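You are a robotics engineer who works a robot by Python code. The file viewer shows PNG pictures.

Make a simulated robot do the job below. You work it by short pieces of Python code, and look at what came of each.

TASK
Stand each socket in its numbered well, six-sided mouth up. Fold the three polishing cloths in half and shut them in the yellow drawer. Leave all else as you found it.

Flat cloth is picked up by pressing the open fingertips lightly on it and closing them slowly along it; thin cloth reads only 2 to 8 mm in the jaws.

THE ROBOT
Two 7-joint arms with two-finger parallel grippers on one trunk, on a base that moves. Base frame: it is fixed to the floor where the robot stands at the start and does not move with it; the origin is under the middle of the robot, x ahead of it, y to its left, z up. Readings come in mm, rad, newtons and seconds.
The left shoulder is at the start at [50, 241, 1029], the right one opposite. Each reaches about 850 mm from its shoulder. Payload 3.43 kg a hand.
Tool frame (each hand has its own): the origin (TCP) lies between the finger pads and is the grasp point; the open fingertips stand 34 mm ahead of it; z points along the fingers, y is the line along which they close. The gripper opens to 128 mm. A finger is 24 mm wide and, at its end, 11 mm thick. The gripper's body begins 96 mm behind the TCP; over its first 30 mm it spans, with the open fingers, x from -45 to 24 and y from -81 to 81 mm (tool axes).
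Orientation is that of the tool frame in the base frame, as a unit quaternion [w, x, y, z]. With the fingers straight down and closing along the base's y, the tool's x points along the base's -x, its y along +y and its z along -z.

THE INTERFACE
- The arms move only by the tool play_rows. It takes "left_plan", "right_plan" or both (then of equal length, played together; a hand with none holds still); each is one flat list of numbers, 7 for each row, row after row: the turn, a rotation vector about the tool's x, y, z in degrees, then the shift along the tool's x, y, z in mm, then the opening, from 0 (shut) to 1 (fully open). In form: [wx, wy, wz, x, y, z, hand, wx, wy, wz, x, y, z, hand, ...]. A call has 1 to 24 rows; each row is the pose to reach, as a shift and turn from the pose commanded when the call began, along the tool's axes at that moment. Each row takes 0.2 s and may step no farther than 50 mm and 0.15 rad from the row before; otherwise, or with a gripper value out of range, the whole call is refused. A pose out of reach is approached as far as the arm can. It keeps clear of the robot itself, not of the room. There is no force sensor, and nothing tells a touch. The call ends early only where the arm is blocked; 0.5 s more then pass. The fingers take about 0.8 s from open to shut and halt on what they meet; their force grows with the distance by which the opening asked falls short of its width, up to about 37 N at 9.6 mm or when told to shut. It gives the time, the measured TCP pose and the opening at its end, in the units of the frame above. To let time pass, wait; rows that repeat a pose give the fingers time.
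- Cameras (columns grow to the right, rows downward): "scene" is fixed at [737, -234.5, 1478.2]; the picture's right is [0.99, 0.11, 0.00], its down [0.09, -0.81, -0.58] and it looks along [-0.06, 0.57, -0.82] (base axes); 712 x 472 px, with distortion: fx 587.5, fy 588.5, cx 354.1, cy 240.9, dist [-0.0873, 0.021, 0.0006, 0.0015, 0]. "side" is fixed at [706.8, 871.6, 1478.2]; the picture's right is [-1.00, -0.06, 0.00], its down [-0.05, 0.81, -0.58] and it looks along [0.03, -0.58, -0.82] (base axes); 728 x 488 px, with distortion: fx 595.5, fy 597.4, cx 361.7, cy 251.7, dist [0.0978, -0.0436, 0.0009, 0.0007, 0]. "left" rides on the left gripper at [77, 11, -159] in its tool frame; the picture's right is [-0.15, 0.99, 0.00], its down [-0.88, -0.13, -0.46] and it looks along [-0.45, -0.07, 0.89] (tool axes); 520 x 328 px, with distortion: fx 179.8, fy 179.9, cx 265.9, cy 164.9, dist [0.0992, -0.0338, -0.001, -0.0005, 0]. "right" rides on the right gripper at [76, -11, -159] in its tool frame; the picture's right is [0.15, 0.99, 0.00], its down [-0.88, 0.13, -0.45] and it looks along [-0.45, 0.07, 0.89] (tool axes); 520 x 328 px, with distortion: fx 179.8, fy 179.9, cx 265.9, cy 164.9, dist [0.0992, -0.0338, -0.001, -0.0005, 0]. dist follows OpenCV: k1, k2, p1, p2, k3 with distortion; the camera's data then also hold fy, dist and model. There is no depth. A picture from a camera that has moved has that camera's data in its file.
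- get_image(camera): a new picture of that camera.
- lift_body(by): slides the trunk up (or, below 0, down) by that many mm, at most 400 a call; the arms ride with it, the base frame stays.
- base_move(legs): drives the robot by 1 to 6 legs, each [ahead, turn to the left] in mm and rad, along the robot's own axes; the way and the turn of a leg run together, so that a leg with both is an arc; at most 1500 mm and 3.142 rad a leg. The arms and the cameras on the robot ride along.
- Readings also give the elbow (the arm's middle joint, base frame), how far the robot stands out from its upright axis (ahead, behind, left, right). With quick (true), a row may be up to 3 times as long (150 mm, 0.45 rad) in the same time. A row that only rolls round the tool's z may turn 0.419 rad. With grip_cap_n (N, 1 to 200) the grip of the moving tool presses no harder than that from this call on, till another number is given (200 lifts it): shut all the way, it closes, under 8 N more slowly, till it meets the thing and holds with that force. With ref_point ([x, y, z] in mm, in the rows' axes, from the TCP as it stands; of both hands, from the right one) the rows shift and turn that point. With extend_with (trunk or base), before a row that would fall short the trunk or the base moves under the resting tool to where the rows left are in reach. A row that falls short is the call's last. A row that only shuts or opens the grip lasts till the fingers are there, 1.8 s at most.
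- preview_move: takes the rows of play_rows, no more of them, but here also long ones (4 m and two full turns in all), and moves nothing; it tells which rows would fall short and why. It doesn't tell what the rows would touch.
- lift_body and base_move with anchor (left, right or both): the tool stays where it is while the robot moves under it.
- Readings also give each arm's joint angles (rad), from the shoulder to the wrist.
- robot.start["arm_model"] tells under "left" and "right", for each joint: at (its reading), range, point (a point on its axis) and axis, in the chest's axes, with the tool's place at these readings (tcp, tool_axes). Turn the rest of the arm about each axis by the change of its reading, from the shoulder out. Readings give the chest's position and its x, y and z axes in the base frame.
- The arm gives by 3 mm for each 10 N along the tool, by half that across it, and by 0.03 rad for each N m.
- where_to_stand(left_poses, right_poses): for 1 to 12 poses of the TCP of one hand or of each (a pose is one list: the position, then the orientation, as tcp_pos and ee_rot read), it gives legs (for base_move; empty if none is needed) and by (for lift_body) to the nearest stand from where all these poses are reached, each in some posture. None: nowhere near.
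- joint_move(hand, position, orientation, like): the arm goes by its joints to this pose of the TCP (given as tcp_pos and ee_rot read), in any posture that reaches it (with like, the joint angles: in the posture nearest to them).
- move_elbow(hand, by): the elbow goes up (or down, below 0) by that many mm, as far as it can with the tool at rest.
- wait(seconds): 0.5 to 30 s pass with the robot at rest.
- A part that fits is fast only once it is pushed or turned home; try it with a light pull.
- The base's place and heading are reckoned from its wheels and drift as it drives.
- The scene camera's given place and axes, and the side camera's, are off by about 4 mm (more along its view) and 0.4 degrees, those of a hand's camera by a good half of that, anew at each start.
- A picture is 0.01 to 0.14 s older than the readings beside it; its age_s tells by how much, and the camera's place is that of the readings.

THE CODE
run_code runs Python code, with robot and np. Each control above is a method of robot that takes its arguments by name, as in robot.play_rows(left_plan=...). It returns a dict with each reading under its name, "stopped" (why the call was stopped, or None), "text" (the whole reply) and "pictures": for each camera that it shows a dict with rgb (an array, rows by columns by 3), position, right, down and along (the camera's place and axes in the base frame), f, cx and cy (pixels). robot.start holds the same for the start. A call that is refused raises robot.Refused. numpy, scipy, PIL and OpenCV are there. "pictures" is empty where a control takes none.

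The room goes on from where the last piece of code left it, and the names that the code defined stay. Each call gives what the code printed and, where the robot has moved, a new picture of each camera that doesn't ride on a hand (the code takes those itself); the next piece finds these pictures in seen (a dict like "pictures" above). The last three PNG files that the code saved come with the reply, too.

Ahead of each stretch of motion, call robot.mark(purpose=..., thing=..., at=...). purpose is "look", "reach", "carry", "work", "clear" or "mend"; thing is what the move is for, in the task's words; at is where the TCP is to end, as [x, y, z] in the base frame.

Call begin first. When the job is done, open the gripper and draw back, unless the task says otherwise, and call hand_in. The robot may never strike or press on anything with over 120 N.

Request:
begin()

```text
The code runs in /workdir/runs/start0.
clock: 0.0
left_tcp_pos: [418.9, 405.9, 827.4]
left_ee_rot: [-0.001, 0.0, 1.0, 0.0]
left_width: 128.2
left_joint angles: [-0.6, 2.047, 0.442, 1.82, 1.909, -1.285, 0.443]
left_elbow: [149.0, 513.0, 1142.0]
right_tcp_pos: [440.2, -28.2, 816.6]
right_ee_rot: [0.002, -0.001, 1.0, 0.0]
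right_width: 128.2
right_joint angles: [1.487, 0.293, -1.395, 1.644, -1.644, 1.728, -1.806]
right_elbow: [352.0, -312.0, 1007.0]
trunk travel left (down, up): [-200.0, 201.0]
robot x, y, heading: [1.6, -1.8, 0.003]
stands out: [480.0, 280.0, 580.0, 370.0]
chest position: [-0.0, 0.0, 1028.7]
chest axes: [[1.0, 0.0, 0.0], [0.0, 1.0, 0.0], [0.0, 0.0, 1.0]]
at 0 s; pictures: scene, side
```

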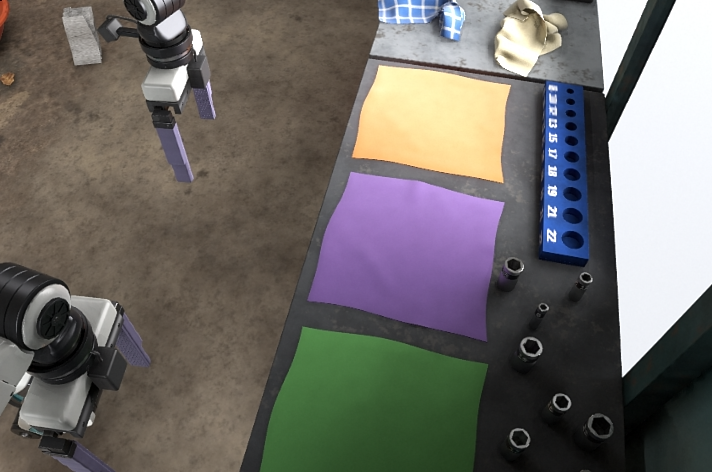

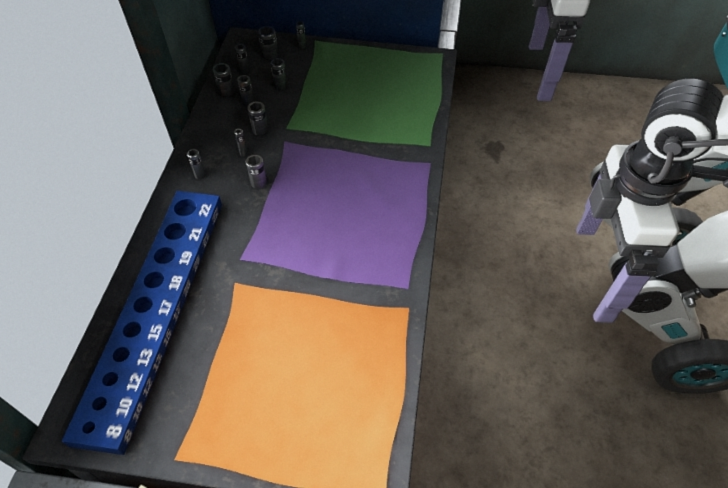

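```python
from PIL import Image
import cv2, json
print(robot.start.keys())
print(robot.start['text'])
print(robot.start['arm_model'])
P0 = robot.start['pictures']
for k,v in P0.items():
    print(k, {a:b for a,b in v.items() if a!='rgb'})
def save(img,name,scale=1,box=None):
    if isinstance(img,dict): img=img['rgb']
    im=Image.fromarray(np.asarray(img).astype(np.uint8))
    if box: im=im.crop(box)
    if scale!=1: im=im.resize((int(im.width*scale),int(im.height*scale)),Image.LANCZOS)
    im.save(name)
L=robot.get_image(camera='left'); R=robot.get_image(camera='right')
print(L['text'])
save(L['pictures']['left'],'l.png',2); save(R['pictures']['right'],'r.png',2)
```

```text
dict_keys(['stopped', 'text', 'clock', 'left_tcp_pos', 'left_ee_rot', 'left_width', 'left_joint angles', 'left_elbow', 'right_tcp_pos', 'right_ee_rot', 'right_width', 'right_joint angles', 'right_elbow', 'trunk travel left (down, up)', 'robot x, y, heading', 'stands out', 'chest position', 'chest axes', 'pictures', 'arm_model'])
clock: 0.0
left_tcp_pos: [418.9, 405.9, 827.4]
left_ee_rot: [-0.001, 0.0, 1.0, 0.0]
left_width: 128.2
left_joint angles: [-0.6, 2.047, 0.442, 1.82, 1.909, -1.285, 0.443]
left_elbow: [149.0, 513.0, 1142.0]
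right_tcp_pos: [440.2, -28.2, 816.6]
right_ee_rot: [0.002, -0.001, 1.0, 0.0]
right_width: 128.2
right_joint angles: [1.487, 0.293, -1.395, 1.644, -1.644, 1.728, -1.806]
right_elbow: [352.0, -312.0, 1007.0]
trunk travel left (down, up): [-200.0, 201.0]
robot x, y, heading: [1.6, -1.8, 0.003]
stands out: [480.0, 280.0, 580.0, 370.0]
chest position: [-0.0, 0.0, 1028.7]
chest axes: [[1.0, 0.0, 0.0], [0.0, 1.0, 0.0], [0.0, 0.0, 1.0]]
{'left': {'at': [-0.5997, 2.0471, 0.44227, 1.82125, 1.90922, -1.28439, 0.44279], 'range': [[-1.15192, 2.96706], [-0.40143, 2.56563], [-2.56563, 2.56563], [0.03491, 2.51327], [-2.86234, 2.86234], [-2.00713, 2.00713], [-3.00197, 3.00197]], 'point': [[50.0, 176.7, 0.0], [50.0, 241.1, 0.0], [74.1, 323.8, 35.2], [149.4, 512.7, 113.4], [242.4, 489.6, 92.5], [419.2, 405.9, 34.6], [419.1, 405.9, -20.4]], 'axis': [[0.0, -1.0, 0.0], [0.8255, 0.0, -0.5644], [-0.2588, -0.8887, -0.3785], [-0.1001, 0.4144, -0.9046], [-0.8666, 0.4103, 0.2838], [-0.4278, -0.9039, 0.0004], [0.0014, -0.0002, 1.0]], 'slides': [False, False, False, False, False, False, False], 'tcp': [418.9, 405.9, -201.4], 'tool_axes': [[-1.0, -0.0006, 0.0014], [-0.0006, 1.0, 0.0002], [-0.0014, 0.0002, -1.0]]}, 'right': {'at': [1.48685, 0.29339, -1.39399, 1.64375, -1.6434, 1.72805, -1.80589], 'range': [[-1.15192, 2.96706], [-0.40143, 2.56563], [-2.56563, 2.56563], [0.03491, 2.51327], [-2.86234, 2.86234], [-2.00713, 2.00713], [-3.00197, 3.00197]], 'point': [[50.0, -176.8, 0.0], [50.0, -241.2, 0.0], [138.7, -268.0, -7.5], [351.7, -312.0, -21.9], [393.0, -224.1, -8.2], [439.6, -28.1, 23.8], [439.7, -28.1, -31.2]], 'axis': [[0.0, -1.0, 0.0], [-0.0838, 0.0, -0.9965], [0.9539, -0.2892, -0.0803], [0.0319, -0.1683, 0.9852], [0.2281, 0.9609, 0.1568], [-0.9729, 0.2314, -0.0027], [0.0027, -0.0004, -1.0]], 'slides':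 [False, False, False, False, False, False, False], 'tcp': [440.2, -28.2, -212.2], 'tool_axes': [[-1.0, -0.0017, -0.0027], [-0.0017, 1.0, -0.0004], [0.0027, -0.0004, -1.0]]}}
scene {'position': array([ 737. , -234.5, 1478.2]), 'right': array([0.9944, 0.1055, 0.    ]), 'down': array([ 0.0862, -0.8122, -0.577 ]), 'along': array([-0.0609,  0.5738, -0.8167]), 'f': 587.5, 'cx': 354.1, 'cy': 240.9, 'fy': 588.5, 'dist': array([-0.0873,  0.021 ,  0.0006,  0.0015,  0.    ]), 'model': 'radial', 'age_s': 0.046}
right {'position': array([363.6, -38.3, 975.3]), 'right': array([-1.495e-01,  9.888e-01, -7.000e-04]), 'down': array([0.8795, 0.1333, 0.4568]), 'along': array([ 0.4518,  0.0677, -0.8896]), 'f': 179.8, 'cx': 265.9, 'cy': 164.9, 'fy': 179.9, 'dist': array([ 0.0992, -0.0338, -0.001 , -0.0005,  0.    ]), 'model': 'radial', 'age_s': 0.029}
left {'position': array([341.7, 417.3, 987.3]), 'right': array([ 1.443e-01,  9.895e-01, -3.000e-04]), 'down': array([ 0.8822, -0.1285,  0.4532]), 'along': array([ 0.4484, -0.0656, -0.8915]), 'f': 179.8, 'cx': 265.9, 'cy': 164.9, 'fy': 179.9, 'dist': array([ 0.0992, -0.0338, -0.001 , -0.0005,  0.    ]), 'model': 'radial', 'age_s': 0.027}
side {'position': array([ 706.8,  871.6, 1478.2]), 'right': array([-0.9982, -0.0602,  0.    ]), 'down': array([-0.0491,  0.8145, -0.5781]), 'along': array([ 0.0348, -0.577 , -0.816 ]), 'f': 595.5, 'cx': 361.7, 'cy': 251.7, 'fy': 597.4, 'dist': array([ 0.0978, -0.0436,  0.0009,  0.0007,  0.    ]), 'model': 'radial', 'age_s': 0.019}
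taken
at 0 s; pictures: l.png, r.png
```

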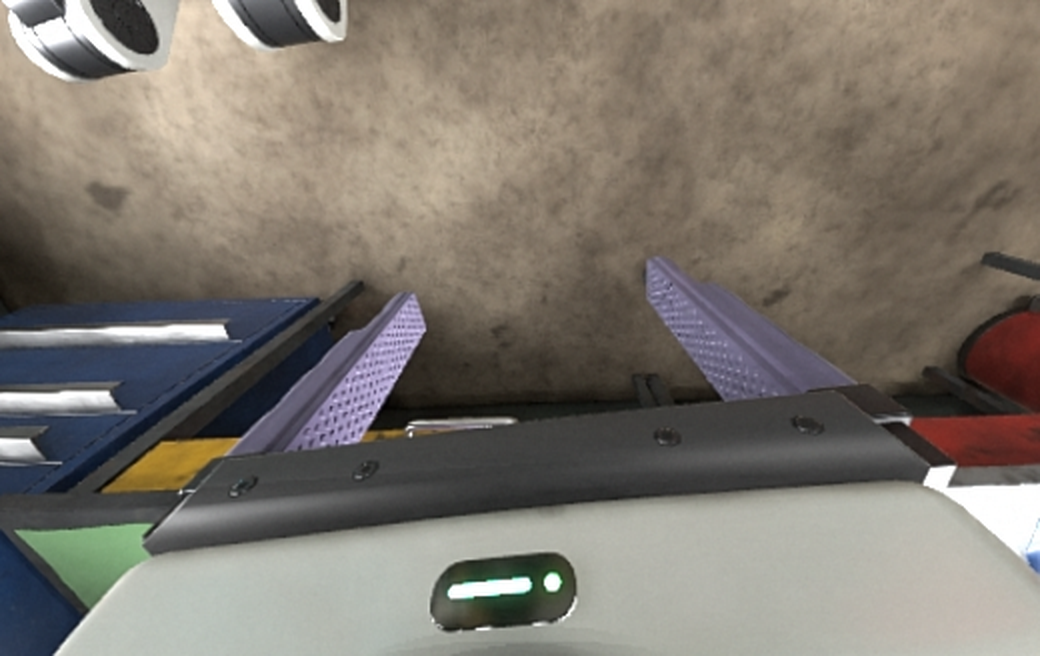

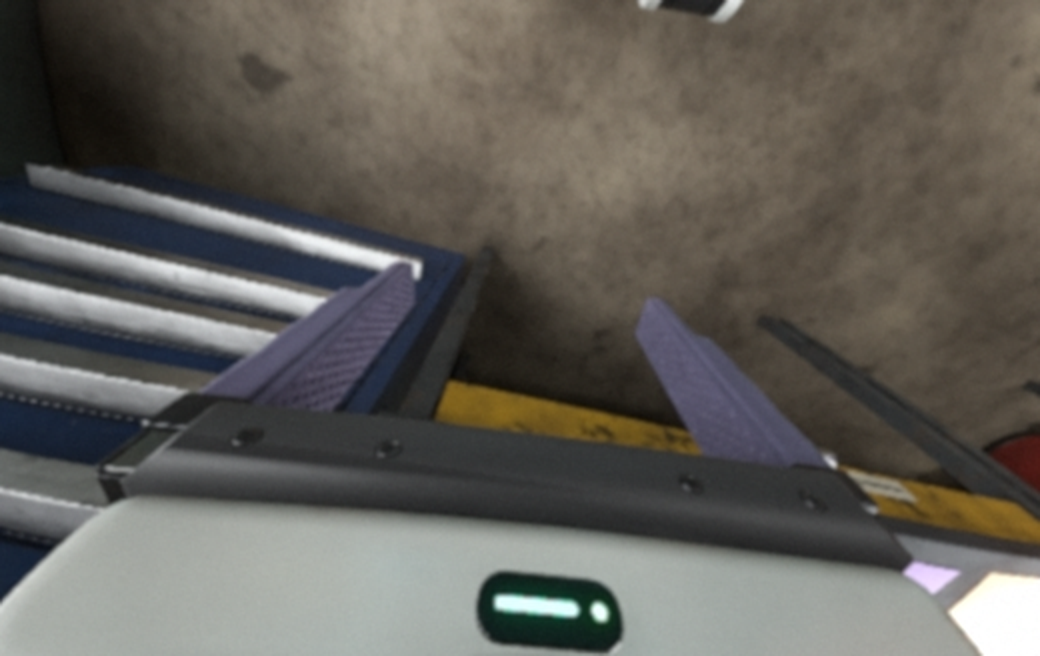

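```python
S=robot.get_image(camera='scene')['pictures']['scene']; D=robot.get_image(camera='side')['pictures']['side']
save(S,'a.png',4,(470,230,650,472)); save(D,'b.png',5,(160,10,330,210)); save(D,'c.png',4,(40,170,260,470))
```

```text
at 0 s; pictures: a.png, b.png, c.png
```

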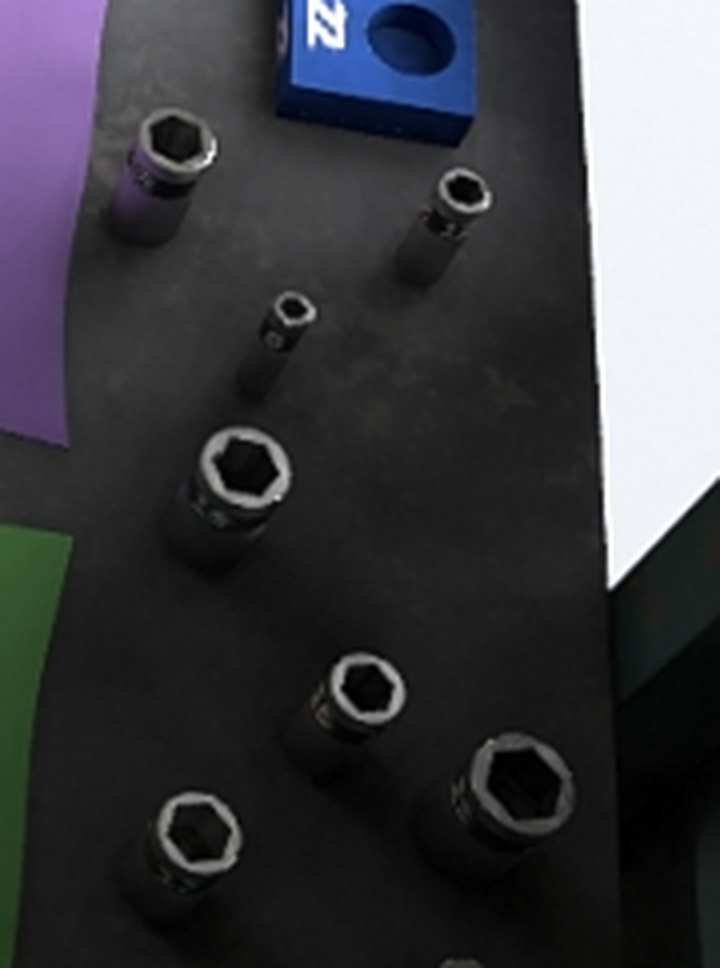

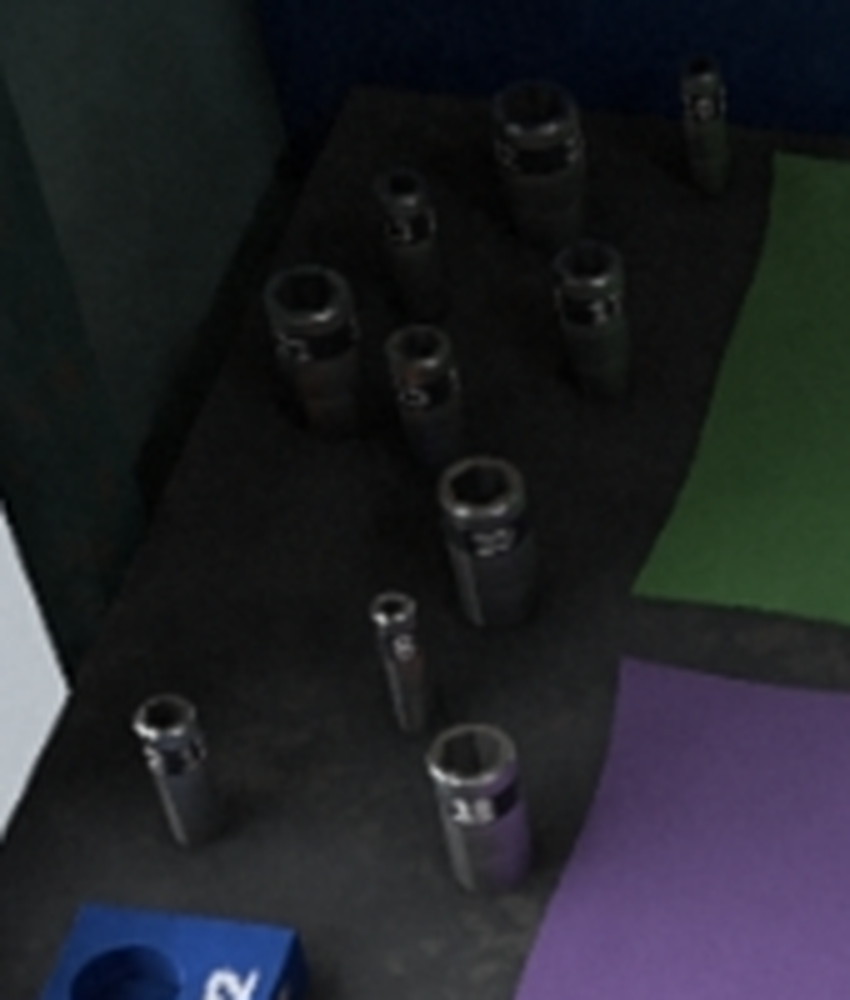

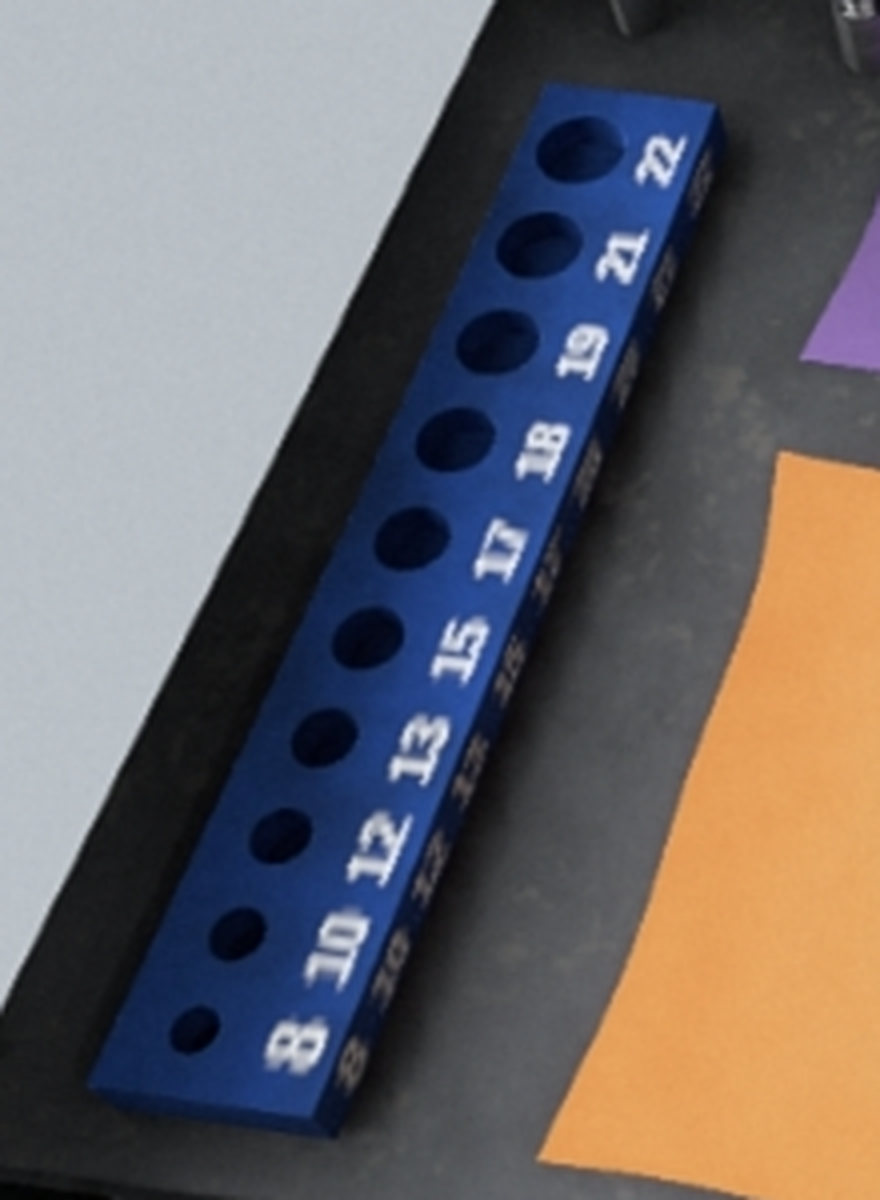

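```python
from scipy.spatial.transform import Rotation as Rot
from scipy.optimize import least_squares
def Kof(c): return np.array([[c['f'],0,c['cx']],[0,c['fy'],c['cy']],[0,0,1.]])
def Rof(c):
    M=np.array([c['right'],c['down'],c['along']],float)
    u,s,vt=np.linalg.svd(M); return u@vt
def ray(c,uv):
    uv=np.asarray(uv,float).reshape(-1,1,2)
    p=cv2.undistortPointsIter(uv,Kof(c),np.asarray(c['dist'],float),None,None,(cv2.TERM_CRITERIA_COUNT|cv2.TERM_CRITERIA_EPS,100,1e-9)).reshape(-1,2)
    d=np.c_[p,np.ones(len(p))]@Rof(c)
    d/=np.linalg.norm(d,axis=1)[:,None]
    return d[0] if len(d)==1 else d
def proj(c,X):
    X=np.asarray(X,float).reshape(-1,3)
    Y=(X-c['position'])@Rof(c).T
    x=Y[:,0]/Y[:,2]; y=Y[:,1]/Y[:,2]; r2=x*x+y*y
    k1,k2,p1,p2,k3=c['dist']
    f=1+k1*r2+k2*r2**2+k3*r2**3
    xd=x*f+2*p1*x*y+p2*(r2+2*x*x); yd=y*f+p1*(r2+2*y*y)+2*p2*x*y
    p=np.c_[c['f']*xd+c['cx'],c['fy']*yd+c['cy']]
    return p[0] if len(p)==1 else p
def onz(c,uv,z):
    d=np.atleast_2d(ray(c,uv)); t=(z-c['position'][2])/d[:,2]
    p=c['position']+d*t[:,None]
    return p[0] if len(p)==1 else p
def tri(obs):
    A=np.zeros((3,3));b=np.zeros(3)
    for c,uv in obs:
        d=ray(c,uv);M=np.eye(3)-np.outer(d,d);A+=M;b+=M@c['position']
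    X=np.linalg.solve(A,b)
    return X,[np.round(proj(c,X)-uv,1) for c,uv in obs]
def avg(cam,n=8):
    ps=[robot.get_image(camera=cam)['pictures'][cam] for i in range(n)]
    c=dict(ps[0]); c['rgb']=np.mean([p['rgb'].astype(float) for p in ps],0); return c
def gam(img,g=0.55):
    if isinstance(img,dict): img=img['rgb']
    return np.clip(255*(np.asarray(img,float)/255)**g,0,255)
S=avg('scene',12); D=avg('side',12)
S0=S; D0=D
np.set_printoptions(precision=1,suppress=True,linewidth=160)
pts={'or_near_left':((379,66),(388,495)),'or_far_left':((511,85),(175,459)),'or_far_right':((503,182),(234,283)),'or_near_right':((352,157),(409,308)),
'pu_near_left':((351,172),(408,288)),'pu_far_left':((504,202),(240,260)),'pu_far_right':((486,341),(284,142)),'pu_near_right':((307,300),(431,163)),
'gr_near_left':((303,327),(431,146)),'gr_far_left':((488,364),(287,128)),
's18':((514.3,265),(254.5,161)),'s12':((585.7,277.5),(193,153)),'s8':((543.3,307.5),(238.6,131.6)),'s19':((531.3,347),(256.3,107.6)),
's15':((561.7,402),(243.8,79)),'s22':((600.3,426),(221.8,68.5)),'s17':((519.7,438),(277.6,62.3)),
'w22':((572.5,239.5),(184.8,207.5))}
for k,(a,b) in pts.items(): print(k,*tri([(S,a),(D,b)]))
save(gam(S),'a.png',4,(470,230,650,472)); save(gam(D),'b.png',6,(170,10,330,200)); save(gam(S,.7),'c.png',5,(520,70,620,280))
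```

```text
or_near_left [687.  695.5 749.5] [array([0.1, 0. ]), array([0.2, 0. ])]
or_far_left [940.7 669.1 748.9] [array([ 0.2, -0. ]), array([0.4, 0. ])]
or_far_right [916.  422.2 748.9] [array([ 1.4, -0.2]), array([1.6, 0.2])]
or_near_right [663.4 448.9 750.2] [array([1.5, 0.2]), array([ 1.8, -0. ])]
pu_near_left [665.2 415.7 749.5] [array([1.5, 0.2]), array([ 1.7, -0. ])]
pu_far_left [915.6 380.8 747.3] [array([ 1.1, -0.1]), array([1.2, 0.2])]
pu_far_right [882.5 132.4 746.7] [array([ 2.2, -0.1]), array([1.7, 0.3])]
pu_near_right [630.1 168.2 749.5] [array([2.2, 0.3]), array([ 1.9, -0.1])]
gr_near_left [630.2 126.6 747.4] [array([1.9, 0.2]), array([ 1.6, -0.1])]
gr_far_left [883.1  98.3 747.1] [array([ 1.2, -0. ]), array([0.9, 0.2])]
s18 [912.5 227.2 796.9] [array([ 0.7, -0.1]), array([0.6, 0.1])]
s12 [1010.8  216.9  796.9] [array([ 0.9, -0.1]), array([0.7, 0.2])]
s8 [948.4 164.  796.3] [array([ 1. , -0.1]), array([0.8, 0.2])]
s19 [929.  104.9 795.7] [array([ 1.1, -0.1]), array([0.8, 0.2])]
s15 [961.7  35.1 796.1] [array([ 1.2, -0.1]), array([0.8, 0.2])]
s22 [1005.3    9.5  795.7] [array([ 1. , -0.1]), array([0.6, 0.2])]
s17 [908.9 -13.6 796.4] [array([ 1.6, -0. ]), array([1. , 0.2])]
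w22 [1011.   302.8  767. ] [array([ 1. , -0.2]), array([1. , 0.3])]
at 0 s; pictures: a.png, b.png, c.png
```

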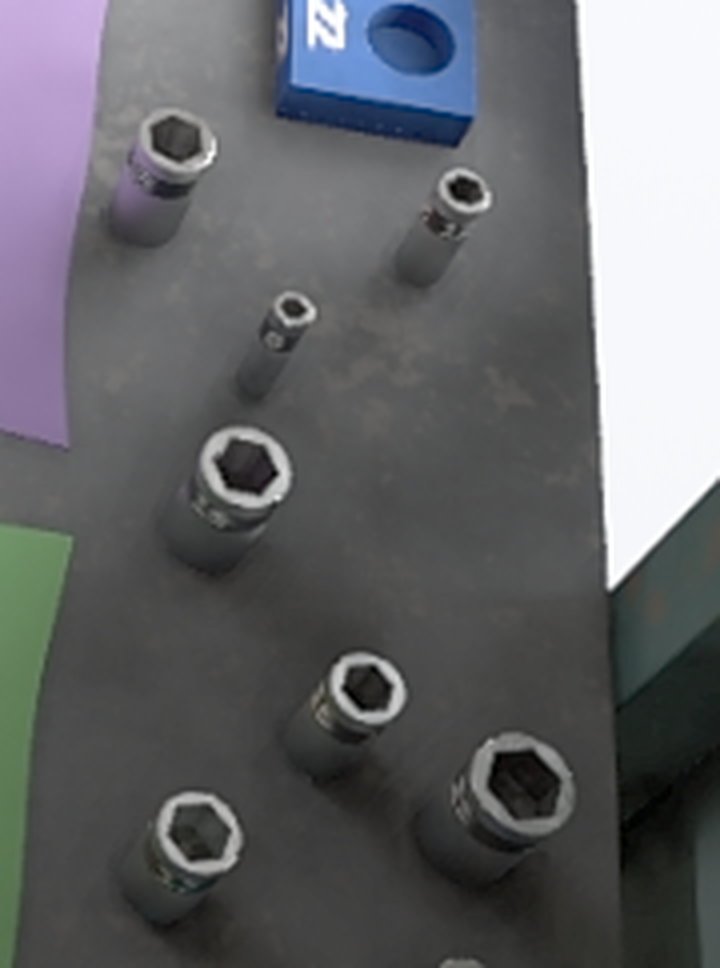

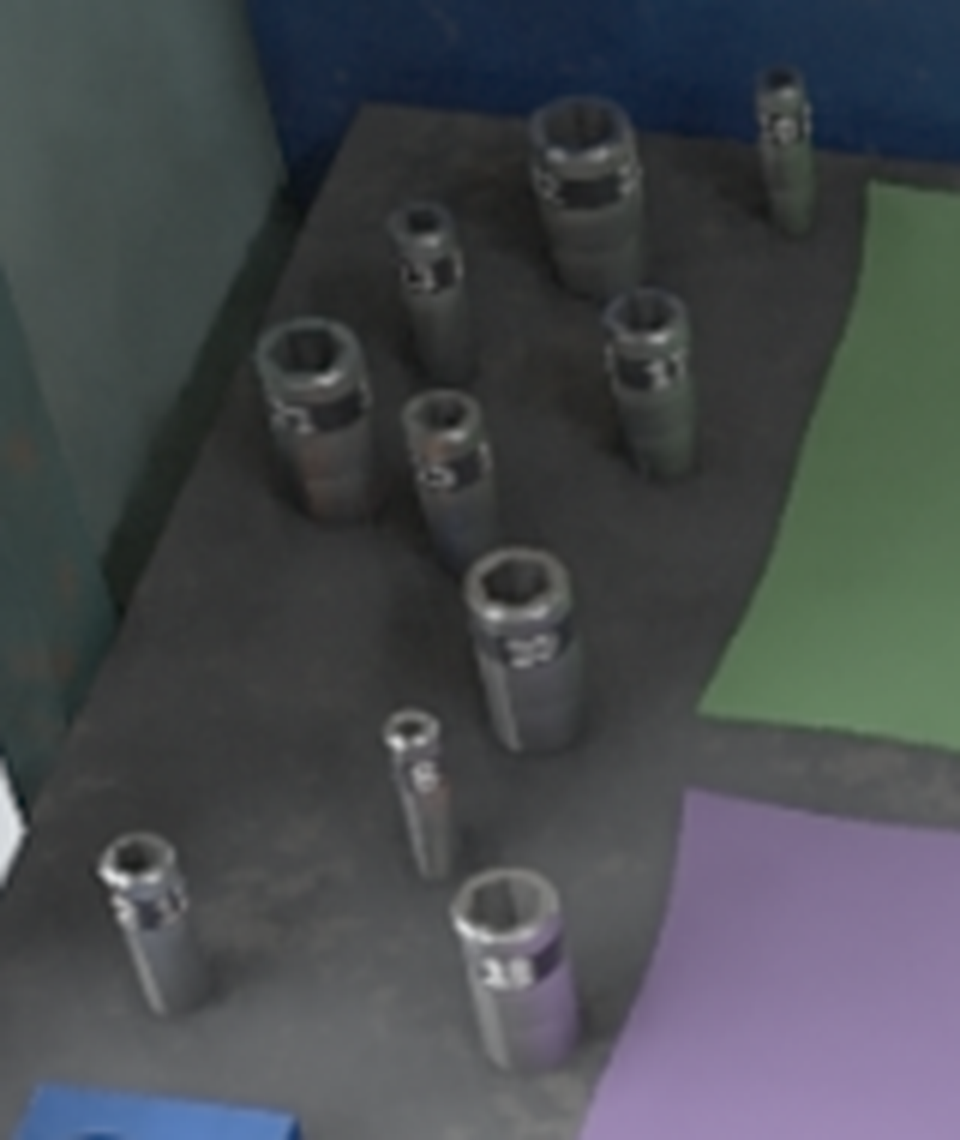

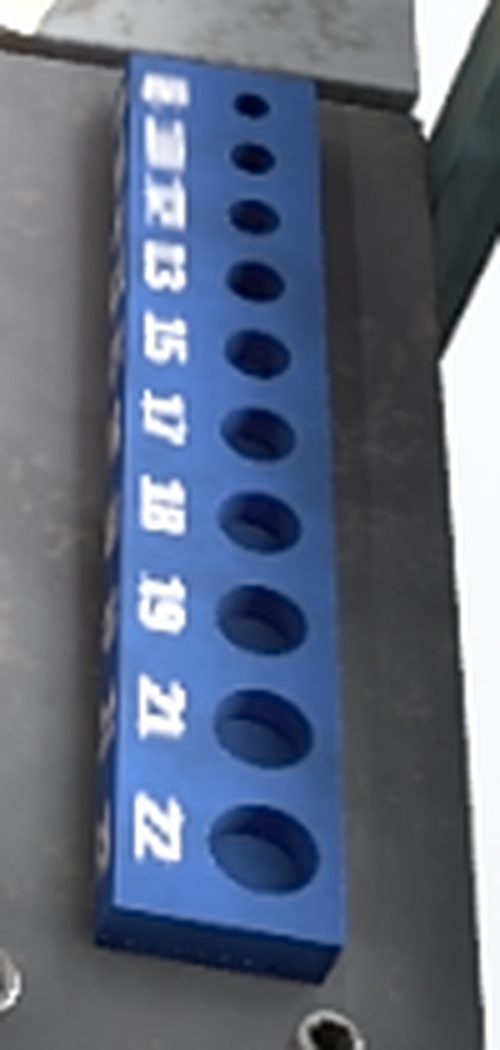

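```python
from PIL import ImageDraw
def topmap(c,z,xr,yr,res=1.0,g=0.7,grid=50):
    xs=np.arange(xr[1],xr[0],-res); ys=np.arange(yr[1],yr[0],-res)
    Y,X=np.meshgrid(ys,xs)
    P=np.c_[X.ravel(),Y.ravel(),np.full(X.size,z)]
    uv=proj(c,P).reshape(X.shape+(2,)).astype(np.float32)
    Yc=(P-c['position'])@Rof(c).T
    bad=((Yc[:,2]<=0)|(np.hypot(Yc[:,0],Yc[:,1])/np.abs(Yc[:,2])>1.9)).reshape(X.shape)
    uv[bad]=-10
    im=cv2.remap(gam(c,g).astype(np.float32),uv[...,0],uv[...,1],cv2.INTER_CUBIC)
    im=Image.fromarray(np.clip(im,0,255).astype(np.uint8))
    if grid:
        d=ImageDraw.Draw(im)
        for x in np.arange(np.ceil(xr[0]/grid)*grid,xr[1],grid):
            v=(xr[1]-x)/res; d.text((2,v-5),str(int(x)),fill=(255,255,0))
            for y in np.arange(np.ceil(yr[0]/grid)*grid,yr[1],grid):
                u=(yr[1]-y)/res; d.line([u-3,v,u+3,v],fill=(255,0,0)); d.line([u,v-3,u,v+3],fill=(255,0,0))
        for y in np.arange(np.ceil(yr[0]/grid)*grid,yr[1],grid):
            d.text(((yr[1]-y)/res-8,2),str(int(y)),fill=(255,255,0))
    return im
topmap(S,747,(500,1150),(-250,950)).save('a.png'); topmap(D,747,(500,1150),(-300,900)).save('b.png')
save(gam(D,.6),'c.png',3,(420,0,728,488))
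```

```text
at 0 s; pictures: a.png, b.png, c.png
```

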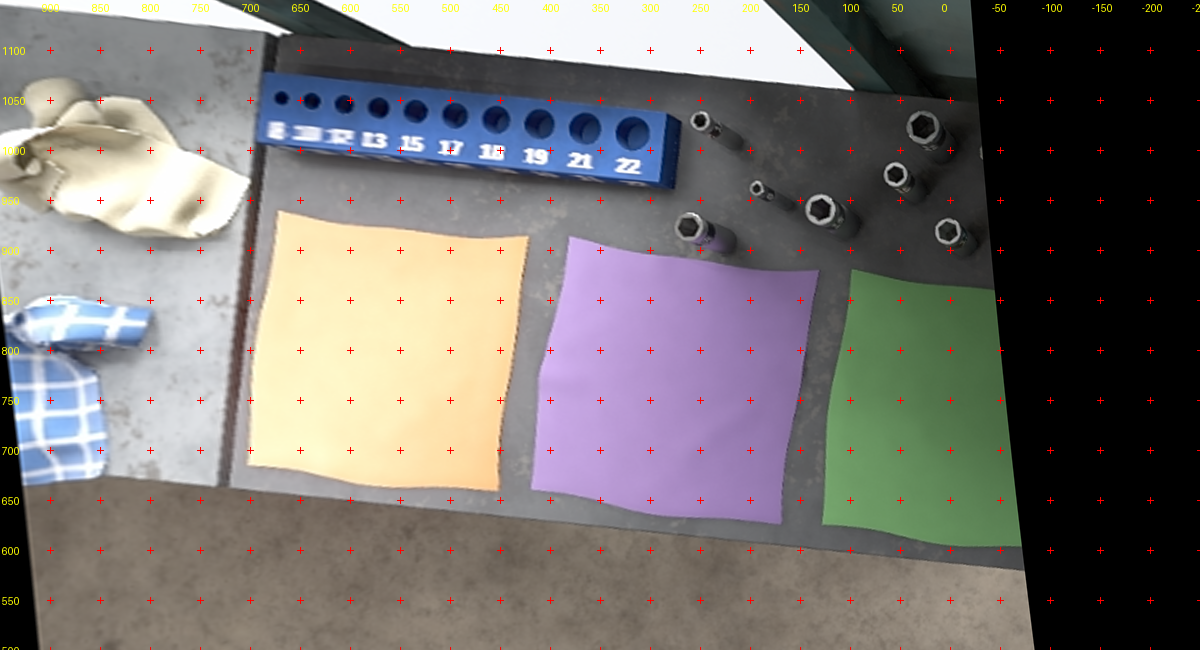

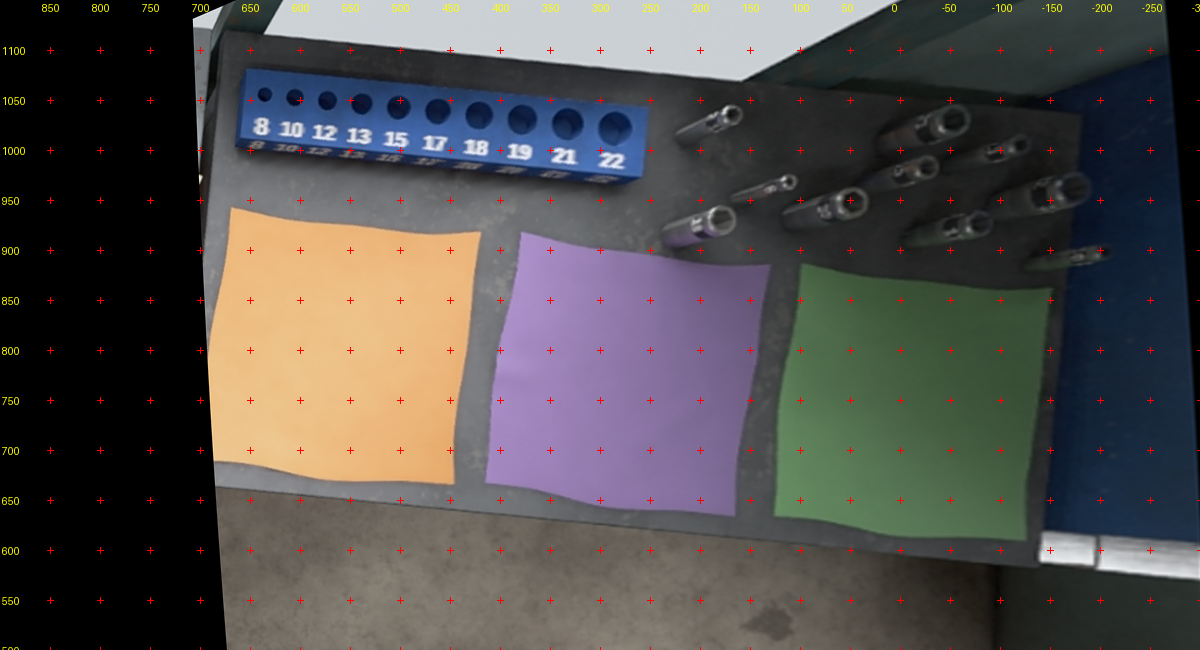

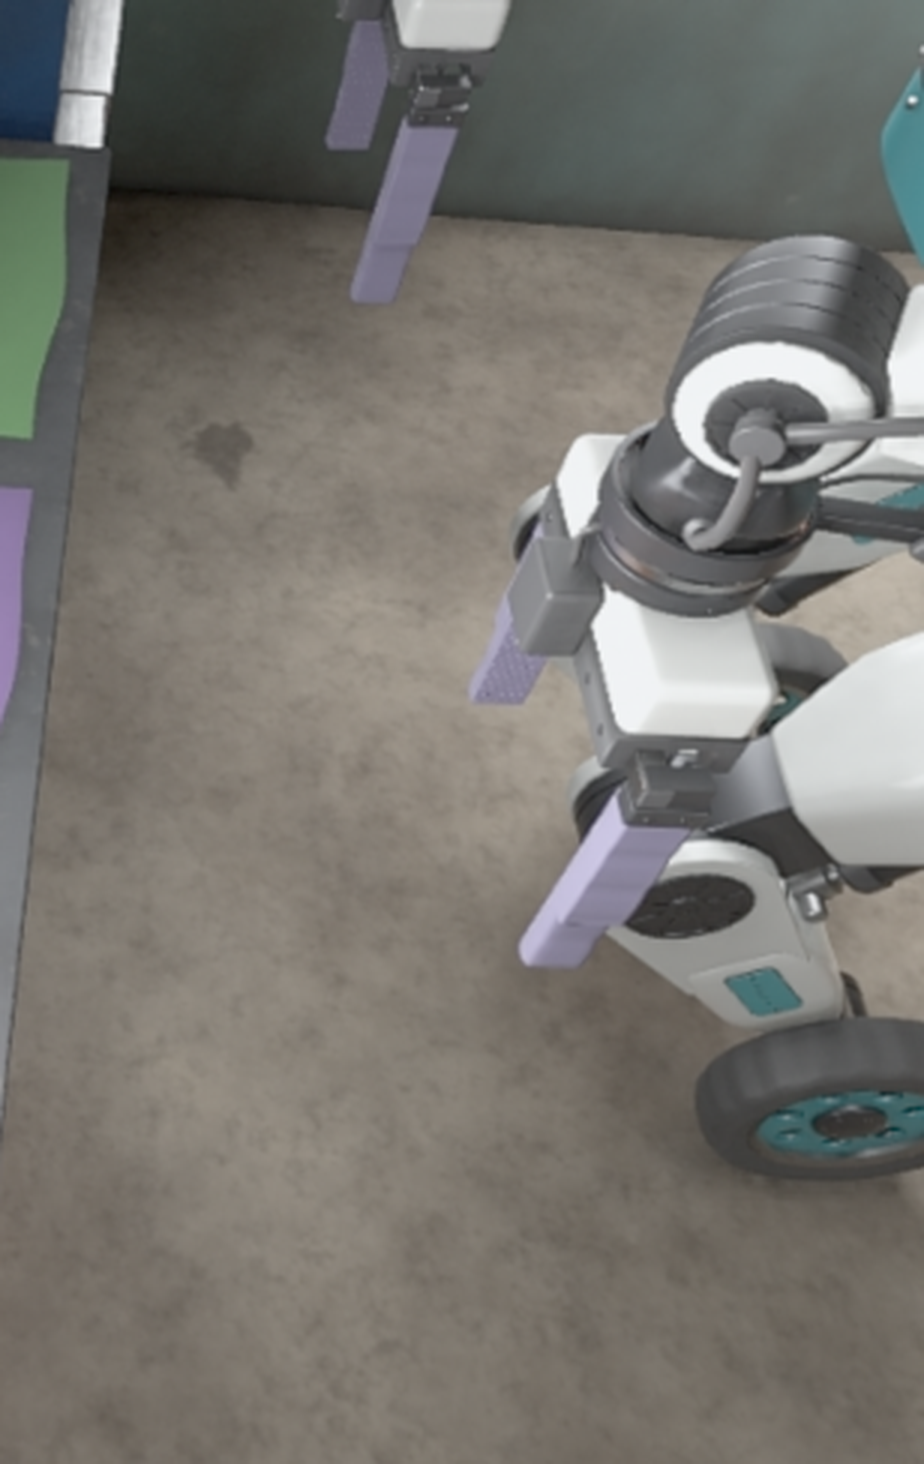

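```python
L0=avg('left',8); R0=avg('right',8)
th=np.radians(-5.5); U=np.array([np.cos(th),np.sin(th),0]); V=np.array([-np.sin(th),np.cos(th),0]); Z=np.array([0,0,1.])
def uvz(p): p=np.asarray(p,float); return np.stack([p@U,p@V,p[...,2]],-1)
def W(u,v,z): return u*U+v*V+z*Z
for nm,c,px in [('front',D,(456,50)),('front',D,(410,486)),('frontS',S,(369,58)),('frontS',S,(241,471)),('back',D,(230.3,27)),('backS',S,(604,93)),('backS',S,(624,470))]:
    print(nm,uvz(onz(c,px,747)))
def planemap(c,O,A,B,ar,br,res=1.0,g=.7,grid=50):
    # image columns: a from ar[0] to ar[1]; rows: b from br[0] to br[1]
    a=np.arange(ar[0],ar[1],res*np.sign(ar[1]-ar[0])); b=np.arange(br[0],br[1],res*np.sign(br[1]-br[0]))
    AA,BB=np.meshgrid(a,b); P=O+AA.reshape(-1,1)*A+BB.reshape(-1,1)*B
    uv=proj(c,P).reshape(AA.shape+(2,)).astype(np.float32)
    Yc=(P-c['position'])@Rof(c).T
    bad=((Yc[:,2]<=0)|(np.hypot(Yc[:,0],Yc[:,1])/np.abs(Yc[:,2])>1.75)).reshape(AA.shape); uv[bad]=-10
    im=cv2.remap(gam(c,g).astype(np.float32),uv[...,0],uv[...,1],cv2.INTER_CUBIC)
    im=Image.fromarray(np.clip(im,0,255).astype(np.uint8))
    if grid:
        d=ImageDraw.Draw(im)
        ga=np.arange(np.ceil(min(ar)/grid)*grid,max(ar),grid); gb=np.arange(np.ceil(min(br)/grid)*grid,max(br),grid)
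        for y in gb:
            v=abs(y-br[0])/res; d.text((2,v-5),str(int(y)),fill=(255,255,0))
            for x in ga:
                u=abs(x-ar[0])/res; d.line([u-2,v,u+2,v],fill=(255,0,0)); d.line([u,v-2,u,v+2],fill=(255,0,0))
        for x in ga: d.text((abs(x-ar[0])/res-8,2),str(int(x)),fill=(255,255,0))
    return im
planemap(L0,W(600,0,0),V,Z,(1100,-500),(1100,0),1.4).save('a.png')
planemap(R0,W(600,0,0),V,Z,(1100,-500),(1100,0),1.4).save('b.png')
```

```text
front [594. -79. 747.]
front [593.3 743.9 747. ]
frontS [592.8 781.8 747. ]
frontS [586.5 -17.4 747. ]
back [1047.4  -80.3  747. ]
backS [1048.3  774.8  747. ]
backS [1044.    74.1  747. ]
at 0 s; pictures: a.png, b.png
```

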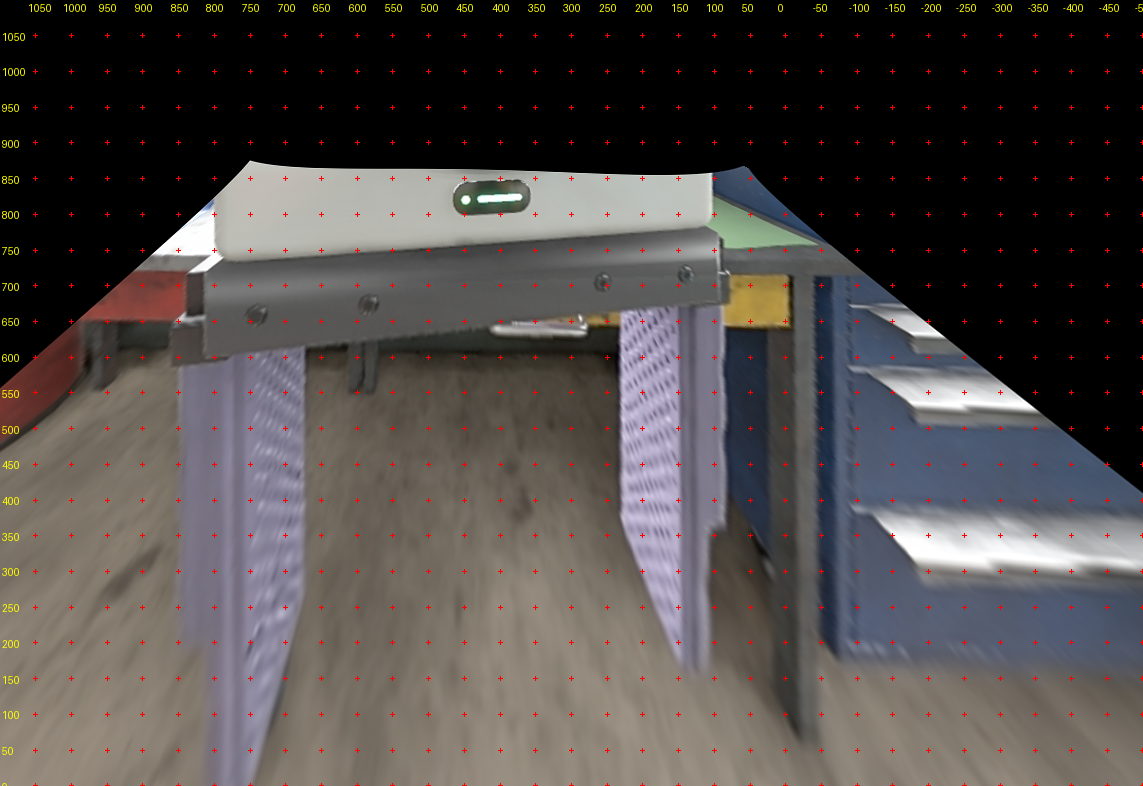

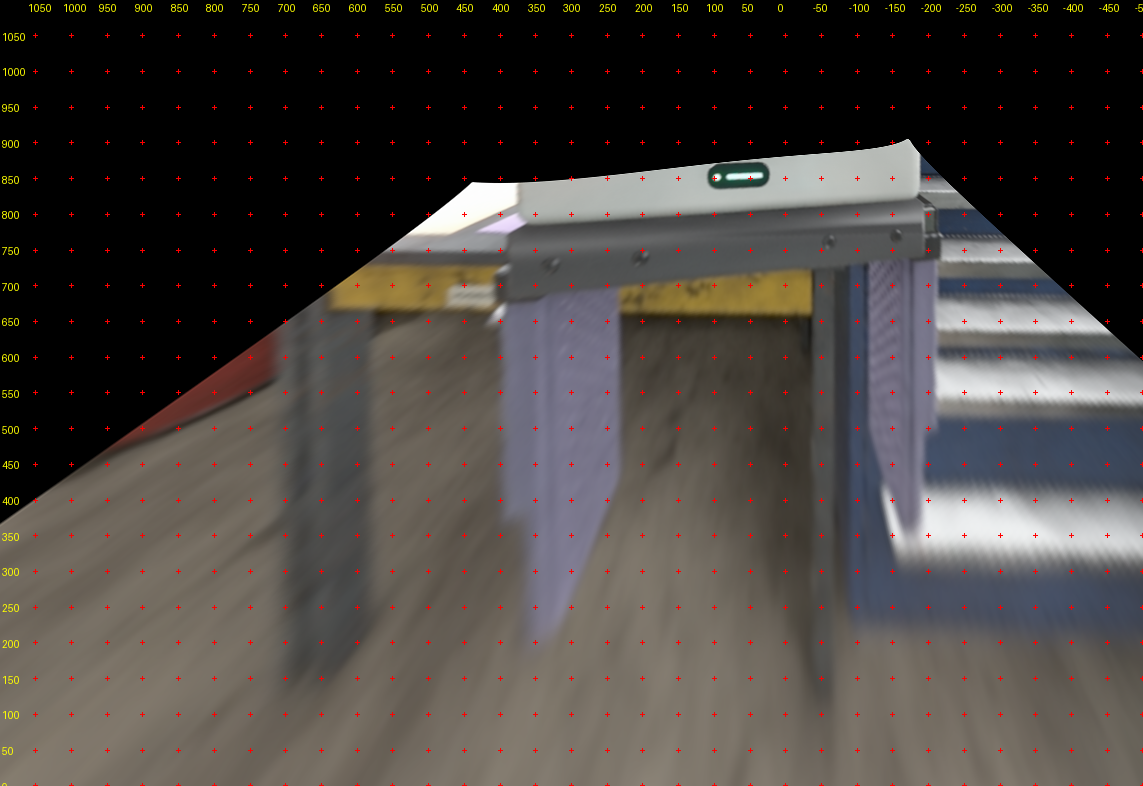

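```python
AM=robot.start['arm_model']
def fk(hand,q,full=False):
    m=AM[hand]; Rm=np.eye(3); t=np.zeros(3); pts=[]; axs=[]
    for i in range(7):
        a=np.array(m['axis'][i]);a/=np.linalg.norm(a); p=np.array(m['point'][i])
        pts.append(Rm@p+t); axs.append(Rm@a)
        Ri=Rot.from_rotvec(a*(q[i]-m['at'][i])).as_matrix()
        t=Rm@(p-Ri@p)+t; Rm=Rm@Ri
    pos=Rm@np.array(m['tcp'])+t; Rt=Rm@np.array(m['tool_axes']).T
    return (pos,Rt,np.array(pts),np.array(axs)) if full else (pos,Rt)
def chestT(bx,by,hd,cz): return np.array([bx,by,cz]),Rot.from_rotvec([0,0,hd]).as_matrix()
def ik(hand,pos,Rt,ch,q0,w=0.5,qn=None):
    c,Rc=ch; p=Rc.T@(pos-c); Rl=Rc.T@Rt
    rg=np.array(AM[hand]['range']); lo,hi=rg[:,0]+.03,rg[:,1]-.03
    q0=np.clip(q0,lo+1e-3,hi-1e-3); qn=q0 if qn is None else qn
    def f(q):
        a,b=fk(hand,q); return np.r_[a-p,200*Rot.from_matrix(b@Rl.T).as_rotvec(),w*(q-qn)]
    r=least_squares(f,q0,bounds=(lo,hi),max_nfev=60)
    return r.x,np.linalg.norm(r.fun[:6])
def toolR(yaw,tilt,camtop=True):
    # yaw (deg, from bench u toward v): the way the fingers lean; tilt from straight down
    y=np.radians(yaw);t=np.radians(tilt)
    h=np.cos(y)*U+np.sin(y)*V
    z=np.sin(t)*h-np.cos(t)*Z
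    x=np.cos(t)*h+np.sin(t)*Z
    if not camtop: x=-x
    return np.c_[x,np.cross(z,x),z]
def q2R(q): return Rot.from_quat([q[1],q[2],q[3],q[0]]).as_matrix()
def R2q(Rm): q=Rot.from_matrix(Rm).as_quat(); return [q[3],q[0],q[1],q[2]]
# sockets and wells, first estimates
sk={18:(254.5,161),12:(193,153),8:(238.6,131.6),19:(256.3,107.6),15:(243.8,79),22:(221.8,68.5),17:(277.6,62.3),13:(170+423/6-.5,10+220/6-.5),21:(170+582/6-.5,10+125/6-.5),10:(170+782/6-.5,10+80/6-.5)}
SK={k:uvz(onz(D,v,796.5)) for k,v in sk.items()}
wl={22:(580,150),21:(539,245),19:(497,342),18:(455,439),17:(411,538),15:(367,637),13:(324,737),12:(280,835),10:(237,933),8:(195,1030)}
WL={k:uvz(onz(D,(40+v[0]/4-.5,170+v[1]/4-.5),767)) for k,v in wl.items()}
for k in sorted(SK): print(k,SK[k],WL[k])
print('wall foot',uvz(onz(D,(500,68),0)),uvz(onz(D,(720,83),0)))
print('block',uvz(onz(S,(88,64),0)),'orange',uvz(onz(S,(3,40),0)))
print('wheel',onz(D,(703,374),110),'knee',onz(D,(650,302),330))
ch=chestT(*W(260,390,0)[:2],th+np.radians(55),1028.7)
np.set_printoptions(precision=2)
rng=np.random.default_rng(0)
for top in (True,False):
  for nm,p,yaw in [('s10',SK[10],-60),('s18',SK[18],0),('s22',SK[22],-20),('w22',WL[22],0),('w8',WL[8],0),('w8',WL[8],30)]:
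    Rt=toolR(yaw,35,top); pos=W(p[0],p[1],790)-20*Rt[:,2]
    q,e=ik('right',pos,Rt,ch,np.array([1.2,.9,-1.2,1.3,-1.2,1.0,1.0 if top else -1.8]))
    P=fk('right',q,True)[2]@ch[1].T+ch[0]
    print(top,nm,yaw,q,round(e,1),'elbow',uvz(P[3]).round())
```

```text
8 [929.6 254.1 796.5] [979.9 739.3 767. ]
10 [893.2 -46.1 796.5] [980.3 709.6 767. ]
12 [986.8 312.1 796.5] [980.4 677.8 767. ]
13 [985.7  40.4 796.5] [980.2 644.2 767. ]
15 [955.3 127.1 796.5] [980.5 608.1 767. ]
17 [907.9  73.3 796.5] [980.3 570.  767. ]
18 [887.7 313.1 796.5] [980.  529.6 767. ]
19 [915.7 194.1 796.5] [980.  487.8 767. ]
21 [949.6 -13.3 796.5] [979.9 443.3 767. ]
22 [1000.6  106.5  796.5] [979.7 397.1 767. ]
wall foot [  394.1 -1029.9     0. ] [ -391.7 -1047.      0. ]
block [-685.9 1502.9    0. ] orange [-1145.1  1592.6     0. ]
wheel [-72.6 211.8 110. ] knee [118.6 155.5 330. ]
True s10 -60 [ 1.03  2.41 -1.62  1.86 -1.98  1.06  1.73] 0.0 elbow [ 562.   13. 1139.]
True s18 0 [ 1.17  2.05 -1.41  2.4  -2.24  1.22  1.54] 0.0 elbow [ 655.   37. 1080.]
True s22 -20 [ 1.09  2.2  -1.5   1.84 -2.    0.9   1.25] 0.0 elbow [ 616.   21. 1106.]
True w22 0 [ 1.13  1.65 -1.25  2.   -2.2   1.33  1.43] 0.0 elbow [ 740.  113. 1036.]
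True w8 0 [ 1.58  0.49 -1.72  0.9  -2.09  1.37  1.46] 0.0 elbow [ 754.  451. 1029.]
True w8 30 [ 1.5   0.76 -1.55  1.21 -2.11  1.16  1.01] 0.0 elbow [ 786.  373. 1013.]
False s10 -60 [ 0.97  2.4  -1.61  1.86 -1.96  1.01 -1.39] 0.0 elbow [ 567.   19. 1151.]
False s18 0 [ 1.12  2.05 -1.38  2.4  -2.23  1.2  -1.59] 0.0 elbow [ 655.   38. 1087.]
False s22 -20 [ 1.04  2.2  -1.48  1.84 -1.99  0.87 -1.88] 0.0 elbow [ 618.   25. 1115.]
False w22 0 [ 1.12  1.65 -1.24  2.   -2.2   1.33 -1.71] 0.0 elbow [ 740.  114. 1036.]
False w8 0 [ 1.6   0.49 -1.75  0.9  -2.06  1.36 -1.67] 0.0 elbow [ 753.  451. 1033.]
False w8 30 [ 1.53  0.76 -1.59  1.21 -2.09  1.15 -2.13] 0.0 elbow [ 786.  373. 1018.]
at 0 s; pictures: none, as the robot has not moved
```

```python
SK[21],SK[22]=SK[22],SK[21]   # to be confirmed by size
plan={10:(-70,20),22:(-45,20),13:(10,30),17:(30,40),19:(50,50),21:(30,70),15:(50,70),8:(70,70),12:(60,70),18:(70,70)}
for hd,sh in [(45,(480,350)),(55,(480,350))]:
    a=np.radians(hd); b=np.array(sh)-50*np.array([np.cos(a),np.sin(a)])-241*np.array([np.sin(a),-np.cos(a)])
    ch=chestT(*W(b[0],b[1],0)[:2],th+a,1028.7); print('heading',hd,'base',b)
    for k,(y1,y2) in plan.items():
        out=[]
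        for p,yaw in ((SK[k],y1),(WL[k],y2)):
            Rt=toolR(yaw,25); pos=W(p[0],p[1],790)-22*Rt[:,2]
            q,e=ik('right',pos,Rt,ch,np.array([1.3,1.2,-1.4,1.4,-1.8,1.3,1.0]))
            P=fk('right',q,True)[2]@ch[1].T+ch[0]
            out+= [q,round(e,1),uvz(P[3]).round()]
        print(k,*out)
# enlarged maps at socket-top height and rack-top height
a=planemap(D,W(0,0,796.5),V,U,(360,-100),(1040,850),.4,.5,0); b=planemap(S,W(0,0,796.5),V,U,(360,-100),(1040,850),.4,.6,0)
im=Image.new('RGB',(a.width,a.height*2)); im.paste(a,(0,0)); im.paste(b,(0,a.height)); im.save('a.png')
a=planemap(D,W(0,0,767),V,U,(780,350),(1030,920),.35,.6,0); b=planemap(S,W(0,0,767),V,U,(780,350),(1030,920),.35,.7,0)
im=Image.new('RGB',(a.width,a.height*2)); im.paste(a,(0,0)); im.paste(b,(0,a.height)); im.save('b.png')
save(gam(S,.7),'c.png',6,(130,60,230,190))
```

```text
heading 45 base [274.23 485.06]
10 [ 1.32  2.18 -1.54  1.48 -1.85  1.31  1.39] 0.0 [ 559.   52. 1069.] [ 1.49  0.73 -1.46  1.29 -2.01  1.38  1.01] 0.0 [ 788.  385. 1012.]
22 [ 1.35  2.12 -1.53  1.44 -1.8   1.17  0.98] 0.0 [ 574.   56. 1061.] [ 1.34  1.67 -1.37  1.86 -1.83  1.18  0.68] 0.0 [ 692.  123. 1035.]
13 [ 1.61  2.1  -1.59  1.26 -1.49  1.15 -0.24] 0.0 [ 580.   56. 1023.] [ 1.45  0.99 -1.41  1.51 -1.95  1.32  0.81] 0.0 [ 787.  306. 1009.]
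17 [ 1.71  2.31 -1.59  1.52 -1.44  1.28 -0.56] 0.0 [ 515.   42. 1001.] [ 1.39  1.24 -1.36  1.65 -1.84  1.23  0.52] 0.0 [ 766.  229. 1011.]
19 [ 1.68  2.19 -1.61  1.68 -1.37  1.26 -0.63] 0.0 [ 552.   48. 1011.] [ 1.34  1.49 -1.34  1.7  -1.64  1.14  0.13] 0.0 [ 729.  164. 1023.]
21 [ 1.65  2.01 -1.61  1.24 -1.39  1.21 -0.54] 0.0 [ 606.   66. 1019.] [ 1.34  1.57 -1.36  1.56 -1.37  1.17 -0.49] 0.0 [ 714.  145. 1028.]
15 [ 1.73  2.08 -1.62  1.31 -1.34  1.35 -0.88] 0.0 [ 585.   58. 1006.] [ 1.35  1.15 -1.28  1.42 -1.59  1.22 -0.19] 0.0 [ 775.  257. 1003.]
8 [ 1.66  2.01 -1.63  1.58 -1.27  1.32 -0.9 ] 0.0 [ 604.   65. 1017.] [ 1.43  0.75 -1.32  1.08 -1.68  1.23 -0.13] 0.0 [ 788.  380. 1000.]
12 [ 1.49  1.81 -1.53  1.51 -1.3   1.17 -0.61] 0.0 [ 658.   95. 1034.] [ 1.4   0.94 -1.3   1.27 -1.65  1.23 -0.14] 0.0 [788. 319. 999.]
18 [ 1.61  2.06 -1.61  1.87 -1.32  1.23 -0.67] 0.0 [ 591.   60. 1023.] [ 1.32  1.36 -1.28  1.52 -1.5   1.19 -0.3 ] 0.0 [ 750.  197. 1013.]
heading 55 base [253.91 447.27]
10 [ 1.35  2.35 -1.6   1.48 -1.83  1.3   1.4 ] 0.0 [ 559.   53. 1073.] [ 1.48  0.91 -1.43  1.29 -2.01  1.38  1.01] 0.0 [ 788.  385. 1012.]
22 [ 1.38  2.29 -1.59  1.44 -1.79  1.16  0.98] 0.0 [ 575.   56. 1063.] [ 1.34  1.85 -1.41  1.86 -1.8   1.14  0.69] 0.0 [ 692.  124. 1047.]
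13 [ 1.66  2.27 -1.58  1.26 -1.54  1.19 -0.24] 0.0 [ 580.   56. 1013.] [ 1.42  1.16 -1.38  1.51 -1.95  1.31  0.81] 0.0 [ 787.  306. 1011.]
17 [ 1.74  2.49 -1.54  1.52 -1.48  1.32 -0.56] 0.0 [516.  44. 991.] [ 1.36  1.42 -1.35  1.65 -1.82  1.21  0.53] 0.0 [ 766.  229. 1019.]
19 [ 1.72  2.36 -1.59  1.68 -1.42  1.3  -0.62] 0.0 [552.  49. 998.] [ 1.35  1.67 -1.39  1.7  -1.61  1.1   0.13] 0.0 [ 729.  164. 1034.]
21 [ 1.71  2.18 -1.59  1.24 -1.46  1.26 -0.53] 0.0 [ 606.   67. 1006.] [ 1.43  1.74 -1.47  1.56 -1.34  1.14 -0.5 ] 0.0 [ 714.  146. 1035.]
15 [ 1.78  2.25 -1.57  1.31 -1.41  1.4  -0.87] 0.0 [587.  60. 992.] [ 1.33  1.32 -1.28  1.42 -1.56  1.19 -0.19] 0.0 [ 776.  256. 1012.]
8 [ 1.73  2.19 -1.62  1.58 -1.33  1.37 -0.89] 0.0 [ 605.   67. 1001.] [ 1.41  0.92 -1.3   1.08 -1.67  1.22 -0.13] 0.0 [ 788.  380. 1002.]
12 [ 1.61  1.99 -1.6   1.51 -1.34  1.2  -0.61] 0.0 [ 658.   95. 1024.] [ 1.37  1.12 -1.29  1.27 -1.63  1.21 -0.14] 0.0 [ 788.  318. 1004.]
18 [ 1.67  2.23 -1.62  1.87 -1.36  1.27 -0.66] 0.0 [ 591.   60. 1010.] [ 1.33  1.54 -1.34  1.52 -1.45  1.14 -0.31] 0.0 [ 750.  196. 1026.]
at 0 s; pictures: a.png, b.png, c.png
```

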